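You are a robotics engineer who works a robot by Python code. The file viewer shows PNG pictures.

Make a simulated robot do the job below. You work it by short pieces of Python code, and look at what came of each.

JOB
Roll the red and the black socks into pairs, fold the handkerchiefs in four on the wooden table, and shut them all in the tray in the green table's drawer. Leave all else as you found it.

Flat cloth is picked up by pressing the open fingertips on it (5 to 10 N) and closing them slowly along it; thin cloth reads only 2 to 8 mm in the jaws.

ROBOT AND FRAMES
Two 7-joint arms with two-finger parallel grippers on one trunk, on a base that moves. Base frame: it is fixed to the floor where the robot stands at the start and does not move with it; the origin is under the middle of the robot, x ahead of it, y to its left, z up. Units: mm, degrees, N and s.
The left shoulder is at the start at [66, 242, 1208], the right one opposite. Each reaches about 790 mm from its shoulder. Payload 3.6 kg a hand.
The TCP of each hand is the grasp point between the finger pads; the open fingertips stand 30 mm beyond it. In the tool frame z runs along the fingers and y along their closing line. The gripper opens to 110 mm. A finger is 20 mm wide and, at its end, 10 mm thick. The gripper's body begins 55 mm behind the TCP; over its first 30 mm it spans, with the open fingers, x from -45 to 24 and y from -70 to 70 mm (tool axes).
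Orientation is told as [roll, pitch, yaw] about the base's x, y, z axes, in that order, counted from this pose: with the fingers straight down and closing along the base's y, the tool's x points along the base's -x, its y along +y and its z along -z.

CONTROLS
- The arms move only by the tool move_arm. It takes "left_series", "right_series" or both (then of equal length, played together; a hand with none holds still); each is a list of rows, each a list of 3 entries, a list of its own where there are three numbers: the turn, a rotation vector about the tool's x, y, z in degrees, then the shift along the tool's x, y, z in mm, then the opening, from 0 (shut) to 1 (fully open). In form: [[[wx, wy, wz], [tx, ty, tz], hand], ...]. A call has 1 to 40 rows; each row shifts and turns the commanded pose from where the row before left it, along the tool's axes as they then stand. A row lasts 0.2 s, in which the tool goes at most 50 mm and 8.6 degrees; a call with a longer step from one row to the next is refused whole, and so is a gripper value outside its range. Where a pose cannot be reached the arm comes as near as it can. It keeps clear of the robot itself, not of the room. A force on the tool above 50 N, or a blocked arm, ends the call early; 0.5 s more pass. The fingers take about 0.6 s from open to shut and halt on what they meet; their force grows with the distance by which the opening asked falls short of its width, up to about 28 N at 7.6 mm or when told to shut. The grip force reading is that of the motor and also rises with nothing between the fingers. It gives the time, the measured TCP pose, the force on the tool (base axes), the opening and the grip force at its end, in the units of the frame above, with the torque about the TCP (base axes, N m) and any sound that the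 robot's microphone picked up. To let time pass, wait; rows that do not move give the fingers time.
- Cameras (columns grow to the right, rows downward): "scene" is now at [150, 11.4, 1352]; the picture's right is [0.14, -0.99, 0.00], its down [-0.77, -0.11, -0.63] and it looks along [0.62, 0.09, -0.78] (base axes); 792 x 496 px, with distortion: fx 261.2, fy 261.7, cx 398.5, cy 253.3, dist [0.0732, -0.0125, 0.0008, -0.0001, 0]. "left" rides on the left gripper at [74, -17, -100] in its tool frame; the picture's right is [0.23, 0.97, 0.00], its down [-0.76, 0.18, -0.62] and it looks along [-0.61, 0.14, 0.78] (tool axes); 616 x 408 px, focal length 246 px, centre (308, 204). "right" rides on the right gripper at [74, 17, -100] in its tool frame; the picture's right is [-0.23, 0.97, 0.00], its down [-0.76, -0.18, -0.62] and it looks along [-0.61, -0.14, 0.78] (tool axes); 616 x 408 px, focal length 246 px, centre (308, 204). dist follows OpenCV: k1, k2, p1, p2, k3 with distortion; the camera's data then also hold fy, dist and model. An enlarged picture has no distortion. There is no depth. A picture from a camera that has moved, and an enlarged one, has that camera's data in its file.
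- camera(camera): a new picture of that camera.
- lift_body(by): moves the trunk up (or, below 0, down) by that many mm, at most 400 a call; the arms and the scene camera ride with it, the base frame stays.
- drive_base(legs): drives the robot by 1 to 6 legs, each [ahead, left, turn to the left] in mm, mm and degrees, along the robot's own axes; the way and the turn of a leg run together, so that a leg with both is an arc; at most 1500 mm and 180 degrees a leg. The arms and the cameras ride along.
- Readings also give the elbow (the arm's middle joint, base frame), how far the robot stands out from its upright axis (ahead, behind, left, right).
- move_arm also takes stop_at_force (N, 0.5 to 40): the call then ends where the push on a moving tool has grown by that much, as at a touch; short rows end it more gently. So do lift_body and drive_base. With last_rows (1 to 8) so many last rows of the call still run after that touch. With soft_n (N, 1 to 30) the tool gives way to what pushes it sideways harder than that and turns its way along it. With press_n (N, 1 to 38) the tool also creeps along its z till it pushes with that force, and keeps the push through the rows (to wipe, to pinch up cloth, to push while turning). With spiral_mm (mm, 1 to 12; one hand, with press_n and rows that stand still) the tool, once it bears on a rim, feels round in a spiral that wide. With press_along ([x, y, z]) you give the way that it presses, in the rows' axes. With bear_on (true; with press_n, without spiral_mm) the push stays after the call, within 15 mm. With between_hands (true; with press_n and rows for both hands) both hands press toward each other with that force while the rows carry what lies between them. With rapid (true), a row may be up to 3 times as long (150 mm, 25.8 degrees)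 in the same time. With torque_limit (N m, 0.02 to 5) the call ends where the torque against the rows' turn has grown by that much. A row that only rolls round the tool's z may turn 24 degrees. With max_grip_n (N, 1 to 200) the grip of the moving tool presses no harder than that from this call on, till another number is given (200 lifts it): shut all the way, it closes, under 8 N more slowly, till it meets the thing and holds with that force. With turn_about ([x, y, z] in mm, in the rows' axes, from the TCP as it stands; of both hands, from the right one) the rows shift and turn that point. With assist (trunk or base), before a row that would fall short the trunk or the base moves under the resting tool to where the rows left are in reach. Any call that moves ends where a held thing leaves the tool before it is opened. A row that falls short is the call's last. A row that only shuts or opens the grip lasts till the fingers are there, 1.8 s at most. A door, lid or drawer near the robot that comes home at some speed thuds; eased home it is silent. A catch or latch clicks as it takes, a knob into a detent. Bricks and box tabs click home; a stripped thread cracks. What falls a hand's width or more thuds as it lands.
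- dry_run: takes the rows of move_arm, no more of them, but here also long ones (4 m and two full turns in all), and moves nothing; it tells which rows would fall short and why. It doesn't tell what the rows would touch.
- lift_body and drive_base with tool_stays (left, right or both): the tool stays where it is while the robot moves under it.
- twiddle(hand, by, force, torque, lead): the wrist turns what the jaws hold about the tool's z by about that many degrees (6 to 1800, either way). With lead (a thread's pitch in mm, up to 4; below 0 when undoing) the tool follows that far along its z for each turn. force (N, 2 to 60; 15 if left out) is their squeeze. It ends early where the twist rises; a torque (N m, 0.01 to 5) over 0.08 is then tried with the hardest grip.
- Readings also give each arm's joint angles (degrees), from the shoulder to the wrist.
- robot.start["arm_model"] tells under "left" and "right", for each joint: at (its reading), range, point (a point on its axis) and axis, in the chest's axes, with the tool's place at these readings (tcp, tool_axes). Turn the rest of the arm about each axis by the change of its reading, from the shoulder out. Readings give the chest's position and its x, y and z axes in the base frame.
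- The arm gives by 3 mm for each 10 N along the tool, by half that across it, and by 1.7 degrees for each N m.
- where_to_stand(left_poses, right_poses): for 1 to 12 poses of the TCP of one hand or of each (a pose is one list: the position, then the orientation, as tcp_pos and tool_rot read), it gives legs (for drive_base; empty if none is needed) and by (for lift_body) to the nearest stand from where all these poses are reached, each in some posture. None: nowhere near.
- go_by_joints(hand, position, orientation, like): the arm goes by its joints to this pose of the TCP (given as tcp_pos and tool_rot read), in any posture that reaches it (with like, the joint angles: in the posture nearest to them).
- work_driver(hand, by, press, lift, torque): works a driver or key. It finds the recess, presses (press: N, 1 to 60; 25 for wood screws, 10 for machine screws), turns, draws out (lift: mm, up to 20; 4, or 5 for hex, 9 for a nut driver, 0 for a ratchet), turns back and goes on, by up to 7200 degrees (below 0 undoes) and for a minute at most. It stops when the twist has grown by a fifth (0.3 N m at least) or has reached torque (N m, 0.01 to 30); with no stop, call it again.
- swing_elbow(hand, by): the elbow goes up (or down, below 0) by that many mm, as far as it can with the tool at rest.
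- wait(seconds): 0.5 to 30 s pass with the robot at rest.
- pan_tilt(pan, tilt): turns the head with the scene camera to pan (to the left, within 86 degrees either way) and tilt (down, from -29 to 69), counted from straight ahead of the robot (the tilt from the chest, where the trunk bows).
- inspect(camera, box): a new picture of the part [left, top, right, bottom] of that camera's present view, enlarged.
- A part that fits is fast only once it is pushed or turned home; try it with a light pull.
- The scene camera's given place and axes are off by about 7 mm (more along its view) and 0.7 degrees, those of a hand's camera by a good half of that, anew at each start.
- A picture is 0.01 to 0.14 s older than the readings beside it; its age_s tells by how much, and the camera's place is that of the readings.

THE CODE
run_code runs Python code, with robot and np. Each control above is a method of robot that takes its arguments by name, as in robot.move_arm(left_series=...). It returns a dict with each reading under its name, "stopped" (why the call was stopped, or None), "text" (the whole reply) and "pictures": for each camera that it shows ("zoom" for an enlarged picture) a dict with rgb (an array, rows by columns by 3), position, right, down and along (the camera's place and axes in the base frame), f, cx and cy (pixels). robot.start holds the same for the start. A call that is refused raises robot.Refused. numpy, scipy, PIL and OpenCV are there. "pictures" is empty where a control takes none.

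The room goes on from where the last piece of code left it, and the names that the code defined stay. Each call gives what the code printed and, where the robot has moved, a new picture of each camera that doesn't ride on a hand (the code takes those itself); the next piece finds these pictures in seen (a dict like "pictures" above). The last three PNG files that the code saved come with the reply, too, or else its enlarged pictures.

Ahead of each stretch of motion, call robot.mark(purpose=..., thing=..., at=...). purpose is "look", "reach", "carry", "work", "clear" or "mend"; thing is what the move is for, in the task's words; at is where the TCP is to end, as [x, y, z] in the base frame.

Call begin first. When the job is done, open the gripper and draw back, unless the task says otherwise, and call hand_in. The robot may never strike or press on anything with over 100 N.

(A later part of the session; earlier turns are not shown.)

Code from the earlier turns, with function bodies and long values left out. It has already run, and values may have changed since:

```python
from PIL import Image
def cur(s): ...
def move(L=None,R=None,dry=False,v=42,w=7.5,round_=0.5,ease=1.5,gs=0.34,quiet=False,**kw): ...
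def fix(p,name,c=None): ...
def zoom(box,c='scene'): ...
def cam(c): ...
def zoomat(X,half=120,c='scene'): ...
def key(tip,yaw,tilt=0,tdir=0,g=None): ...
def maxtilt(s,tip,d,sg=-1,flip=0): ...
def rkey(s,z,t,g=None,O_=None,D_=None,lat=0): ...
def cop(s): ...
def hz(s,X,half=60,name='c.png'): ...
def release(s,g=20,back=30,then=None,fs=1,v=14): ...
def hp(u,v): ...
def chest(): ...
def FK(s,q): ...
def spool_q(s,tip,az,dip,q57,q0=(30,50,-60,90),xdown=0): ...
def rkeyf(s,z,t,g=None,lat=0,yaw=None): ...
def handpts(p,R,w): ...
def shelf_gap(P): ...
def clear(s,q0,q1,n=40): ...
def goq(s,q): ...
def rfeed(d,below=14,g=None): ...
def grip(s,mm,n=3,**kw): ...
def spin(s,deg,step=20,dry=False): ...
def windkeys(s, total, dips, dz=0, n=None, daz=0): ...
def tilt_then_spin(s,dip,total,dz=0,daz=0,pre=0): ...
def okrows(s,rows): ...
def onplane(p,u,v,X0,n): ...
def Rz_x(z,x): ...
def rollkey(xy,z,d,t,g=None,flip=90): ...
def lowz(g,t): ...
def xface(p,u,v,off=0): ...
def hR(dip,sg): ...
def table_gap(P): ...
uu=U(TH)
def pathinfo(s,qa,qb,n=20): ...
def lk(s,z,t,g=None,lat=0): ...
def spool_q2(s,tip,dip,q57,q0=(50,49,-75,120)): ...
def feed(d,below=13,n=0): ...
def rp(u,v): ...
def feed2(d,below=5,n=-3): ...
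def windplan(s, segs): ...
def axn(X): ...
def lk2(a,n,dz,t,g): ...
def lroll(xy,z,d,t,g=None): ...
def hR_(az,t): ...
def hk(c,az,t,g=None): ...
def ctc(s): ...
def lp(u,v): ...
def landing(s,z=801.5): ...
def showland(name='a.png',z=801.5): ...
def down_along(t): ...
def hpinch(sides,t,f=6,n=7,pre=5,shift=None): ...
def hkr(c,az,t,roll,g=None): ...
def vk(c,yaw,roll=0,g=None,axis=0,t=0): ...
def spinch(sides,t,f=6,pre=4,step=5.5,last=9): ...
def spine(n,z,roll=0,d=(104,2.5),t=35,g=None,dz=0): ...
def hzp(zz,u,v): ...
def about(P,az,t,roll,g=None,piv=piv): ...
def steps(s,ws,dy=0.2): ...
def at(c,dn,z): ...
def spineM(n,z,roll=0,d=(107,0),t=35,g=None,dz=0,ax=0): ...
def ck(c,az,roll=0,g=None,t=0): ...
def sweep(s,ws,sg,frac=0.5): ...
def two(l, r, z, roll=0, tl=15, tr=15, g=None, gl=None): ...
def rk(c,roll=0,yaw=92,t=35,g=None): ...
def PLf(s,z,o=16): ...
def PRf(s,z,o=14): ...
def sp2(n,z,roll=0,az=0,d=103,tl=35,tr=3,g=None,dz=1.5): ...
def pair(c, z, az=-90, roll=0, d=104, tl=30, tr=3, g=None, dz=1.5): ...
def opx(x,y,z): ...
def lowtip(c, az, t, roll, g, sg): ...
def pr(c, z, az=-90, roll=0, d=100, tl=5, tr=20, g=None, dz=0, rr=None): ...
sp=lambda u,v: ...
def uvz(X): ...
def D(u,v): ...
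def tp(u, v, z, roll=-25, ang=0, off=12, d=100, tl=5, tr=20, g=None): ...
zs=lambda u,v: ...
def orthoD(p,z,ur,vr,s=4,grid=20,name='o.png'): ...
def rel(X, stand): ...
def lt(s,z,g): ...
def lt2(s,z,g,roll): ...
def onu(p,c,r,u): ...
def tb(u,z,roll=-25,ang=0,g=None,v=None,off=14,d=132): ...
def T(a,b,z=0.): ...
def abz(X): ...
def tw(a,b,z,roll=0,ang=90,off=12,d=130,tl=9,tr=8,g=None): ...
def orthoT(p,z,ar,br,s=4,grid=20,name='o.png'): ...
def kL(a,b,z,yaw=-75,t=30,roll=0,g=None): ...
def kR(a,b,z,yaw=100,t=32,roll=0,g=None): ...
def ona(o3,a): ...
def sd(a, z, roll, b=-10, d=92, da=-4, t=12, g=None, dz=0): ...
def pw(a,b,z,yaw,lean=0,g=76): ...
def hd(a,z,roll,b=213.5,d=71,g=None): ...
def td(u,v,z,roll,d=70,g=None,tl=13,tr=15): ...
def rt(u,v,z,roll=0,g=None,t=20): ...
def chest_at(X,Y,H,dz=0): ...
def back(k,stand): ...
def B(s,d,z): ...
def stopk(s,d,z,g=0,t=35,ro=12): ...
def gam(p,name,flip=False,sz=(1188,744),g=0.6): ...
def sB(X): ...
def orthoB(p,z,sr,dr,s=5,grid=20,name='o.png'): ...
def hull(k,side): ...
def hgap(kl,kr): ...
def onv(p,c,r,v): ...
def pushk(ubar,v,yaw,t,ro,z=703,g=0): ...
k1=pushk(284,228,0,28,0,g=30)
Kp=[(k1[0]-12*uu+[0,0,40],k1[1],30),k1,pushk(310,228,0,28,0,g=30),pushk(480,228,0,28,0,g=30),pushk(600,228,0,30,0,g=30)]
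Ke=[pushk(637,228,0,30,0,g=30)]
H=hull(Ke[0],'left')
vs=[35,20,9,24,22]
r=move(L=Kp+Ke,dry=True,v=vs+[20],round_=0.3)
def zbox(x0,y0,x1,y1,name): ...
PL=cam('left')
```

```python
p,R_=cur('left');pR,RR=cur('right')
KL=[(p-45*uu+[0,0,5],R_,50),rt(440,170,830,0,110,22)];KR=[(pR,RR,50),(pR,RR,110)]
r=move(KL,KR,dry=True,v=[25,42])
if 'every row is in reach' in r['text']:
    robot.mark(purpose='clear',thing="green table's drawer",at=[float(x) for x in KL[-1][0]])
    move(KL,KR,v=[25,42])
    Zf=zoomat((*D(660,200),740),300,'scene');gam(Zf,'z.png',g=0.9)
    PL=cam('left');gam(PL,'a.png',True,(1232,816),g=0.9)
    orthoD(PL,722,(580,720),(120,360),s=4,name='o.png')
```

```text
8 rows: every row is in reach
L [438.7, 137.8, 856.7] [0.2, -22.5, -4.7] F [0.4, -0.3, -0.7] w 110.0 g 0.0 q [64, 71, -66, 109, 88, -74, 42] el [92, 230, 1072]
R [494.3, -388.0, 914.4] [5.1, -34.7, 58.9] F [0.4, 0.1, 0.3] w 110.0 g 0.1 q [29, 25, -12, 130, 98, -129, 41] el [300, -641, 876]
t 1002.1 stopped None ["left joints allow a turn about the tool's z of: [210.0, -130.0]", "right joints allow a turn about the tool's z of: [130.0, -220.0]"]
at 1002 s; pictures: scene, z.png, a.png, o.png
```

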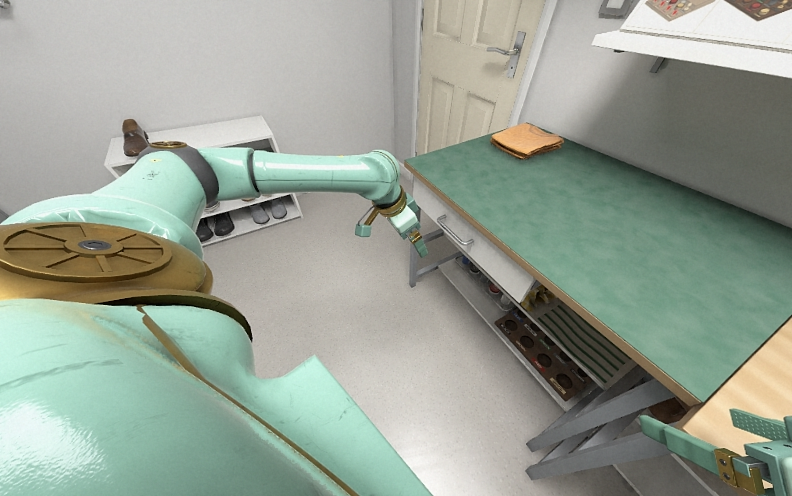

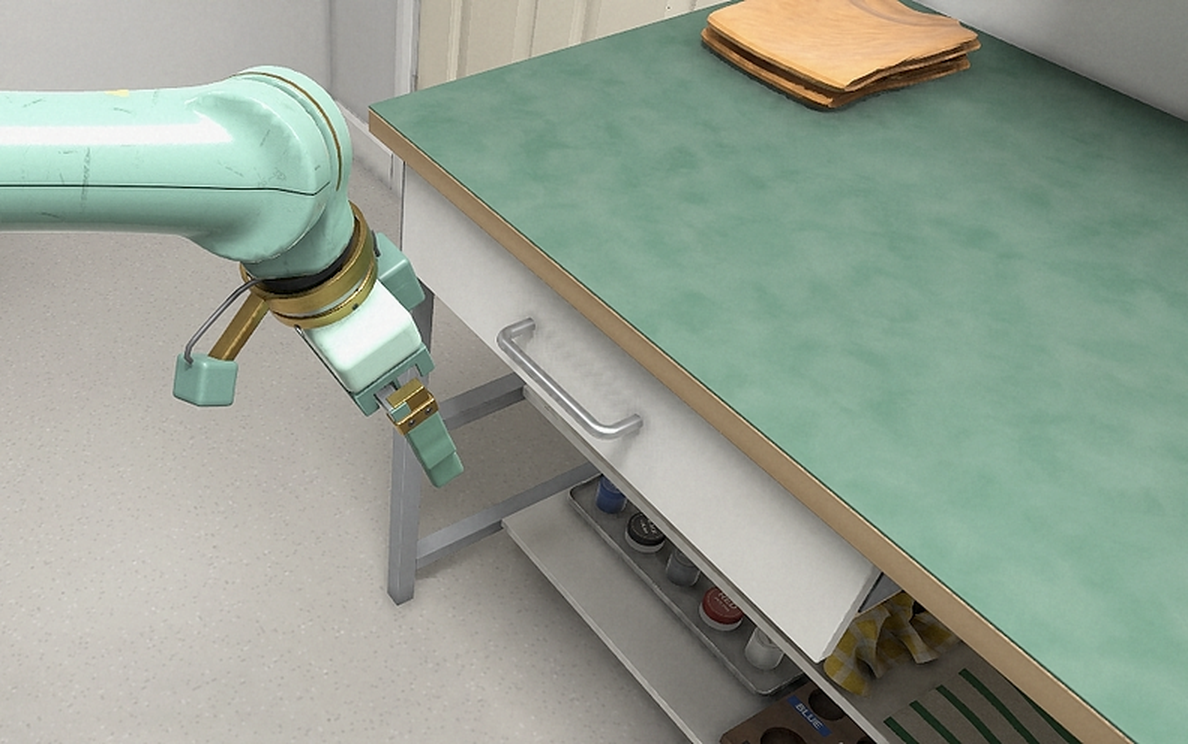

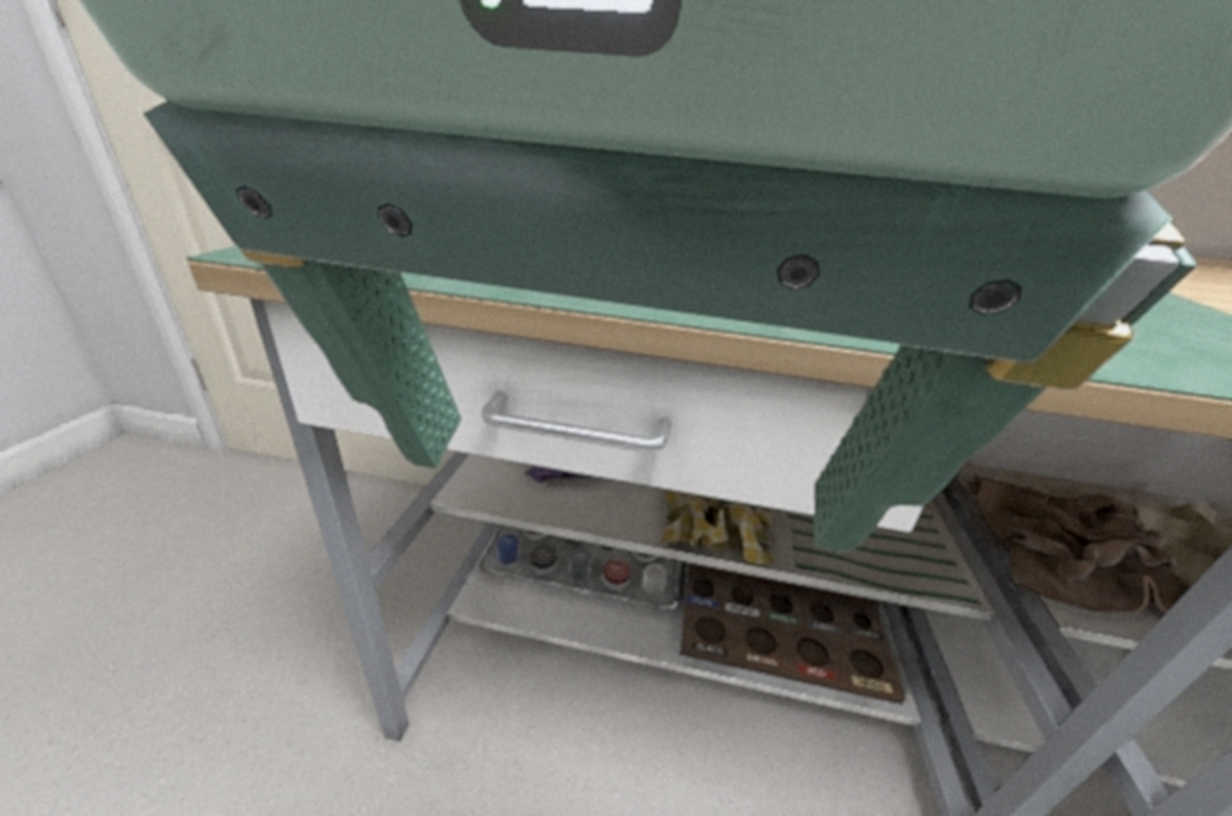

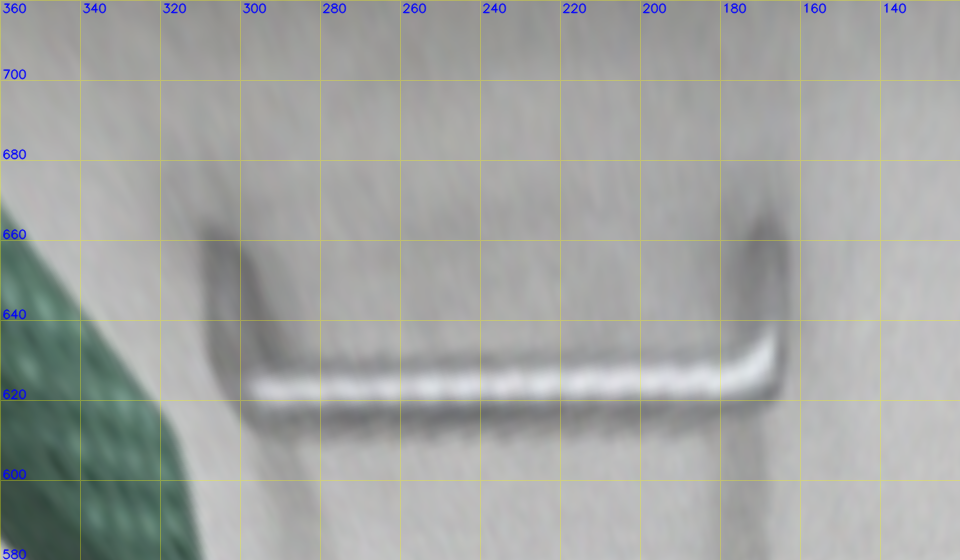

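```python
gam(zoomat((*D(675,-45),700),70,'scene'),'z.png',g=0.8)
S0=robot.start['pictures']['scene']
S0=fix(dict(S0),'scene') if 'dist' not in S0 else S0
orthoD(S0,722,(560,740),(120,360),s=3,name='a.png')
orthoD(Zf,722,(560,740),(120,360),s=3,name='b.png')
Image.fromarray(np.hstack([np.array(Image.open('a.png')),np.array(Image.open('b.png'))])).save('o.png')
Image.fromarray(S0['rgb']).resize((1188,744)).save('s.png')
gam(zoomat((*D(675,-45),700),70,'scene'),'z.png',g=0.8)
```

```text
at 1002 s; pictures: o.png, s.png, z.png
```

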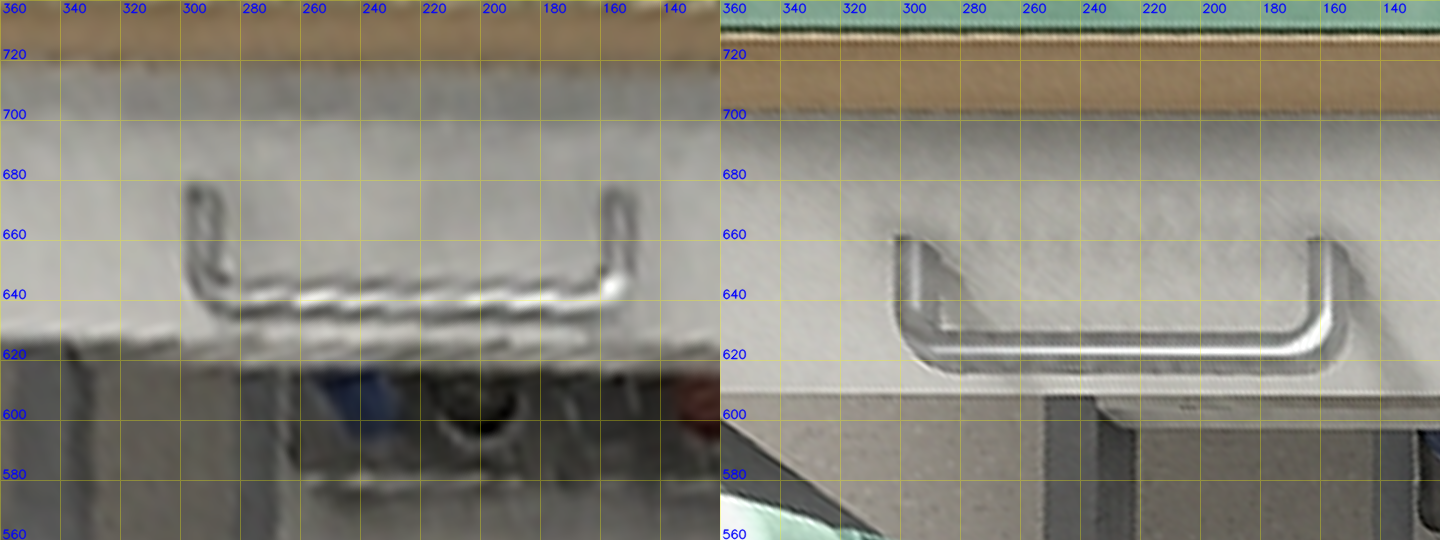

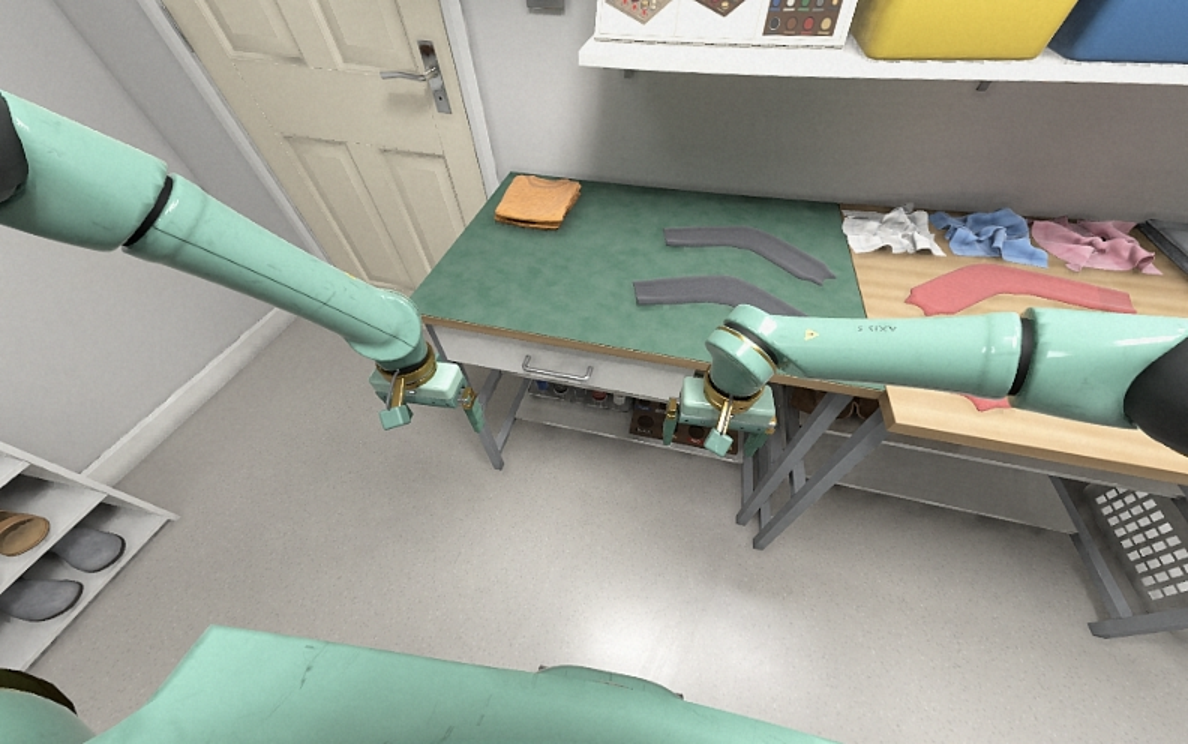

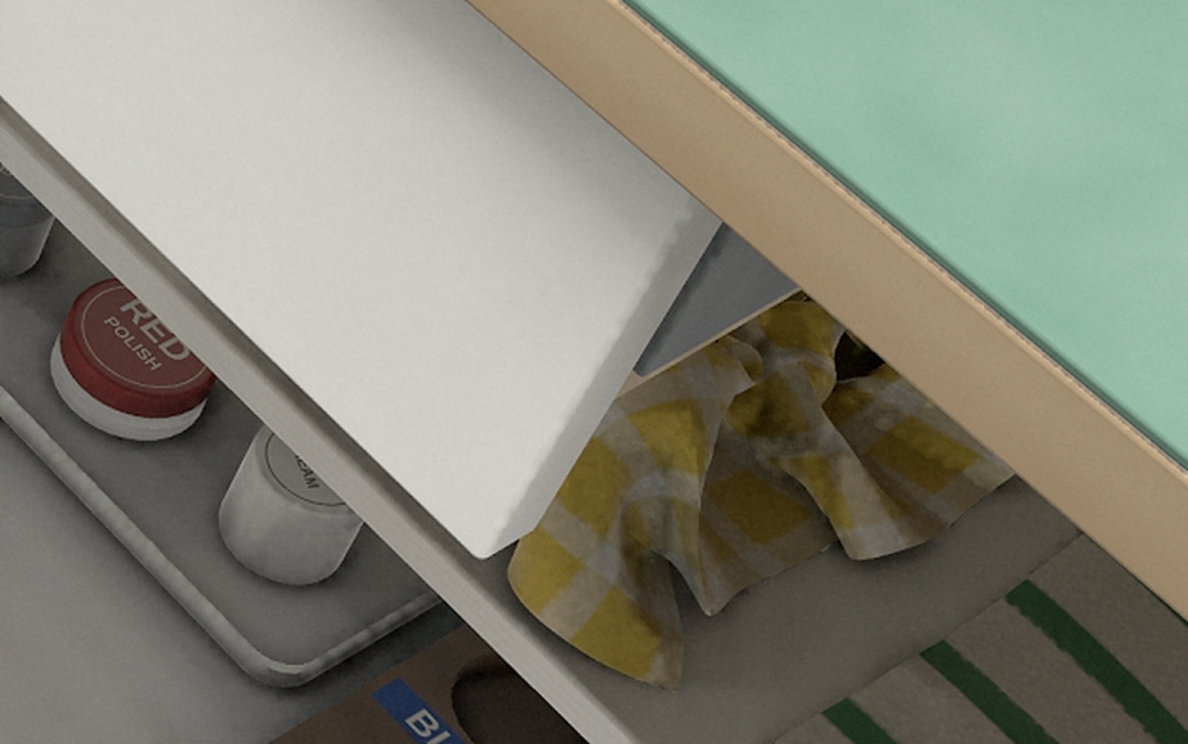

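Request:
hand_in()

```text
Handed in.
```

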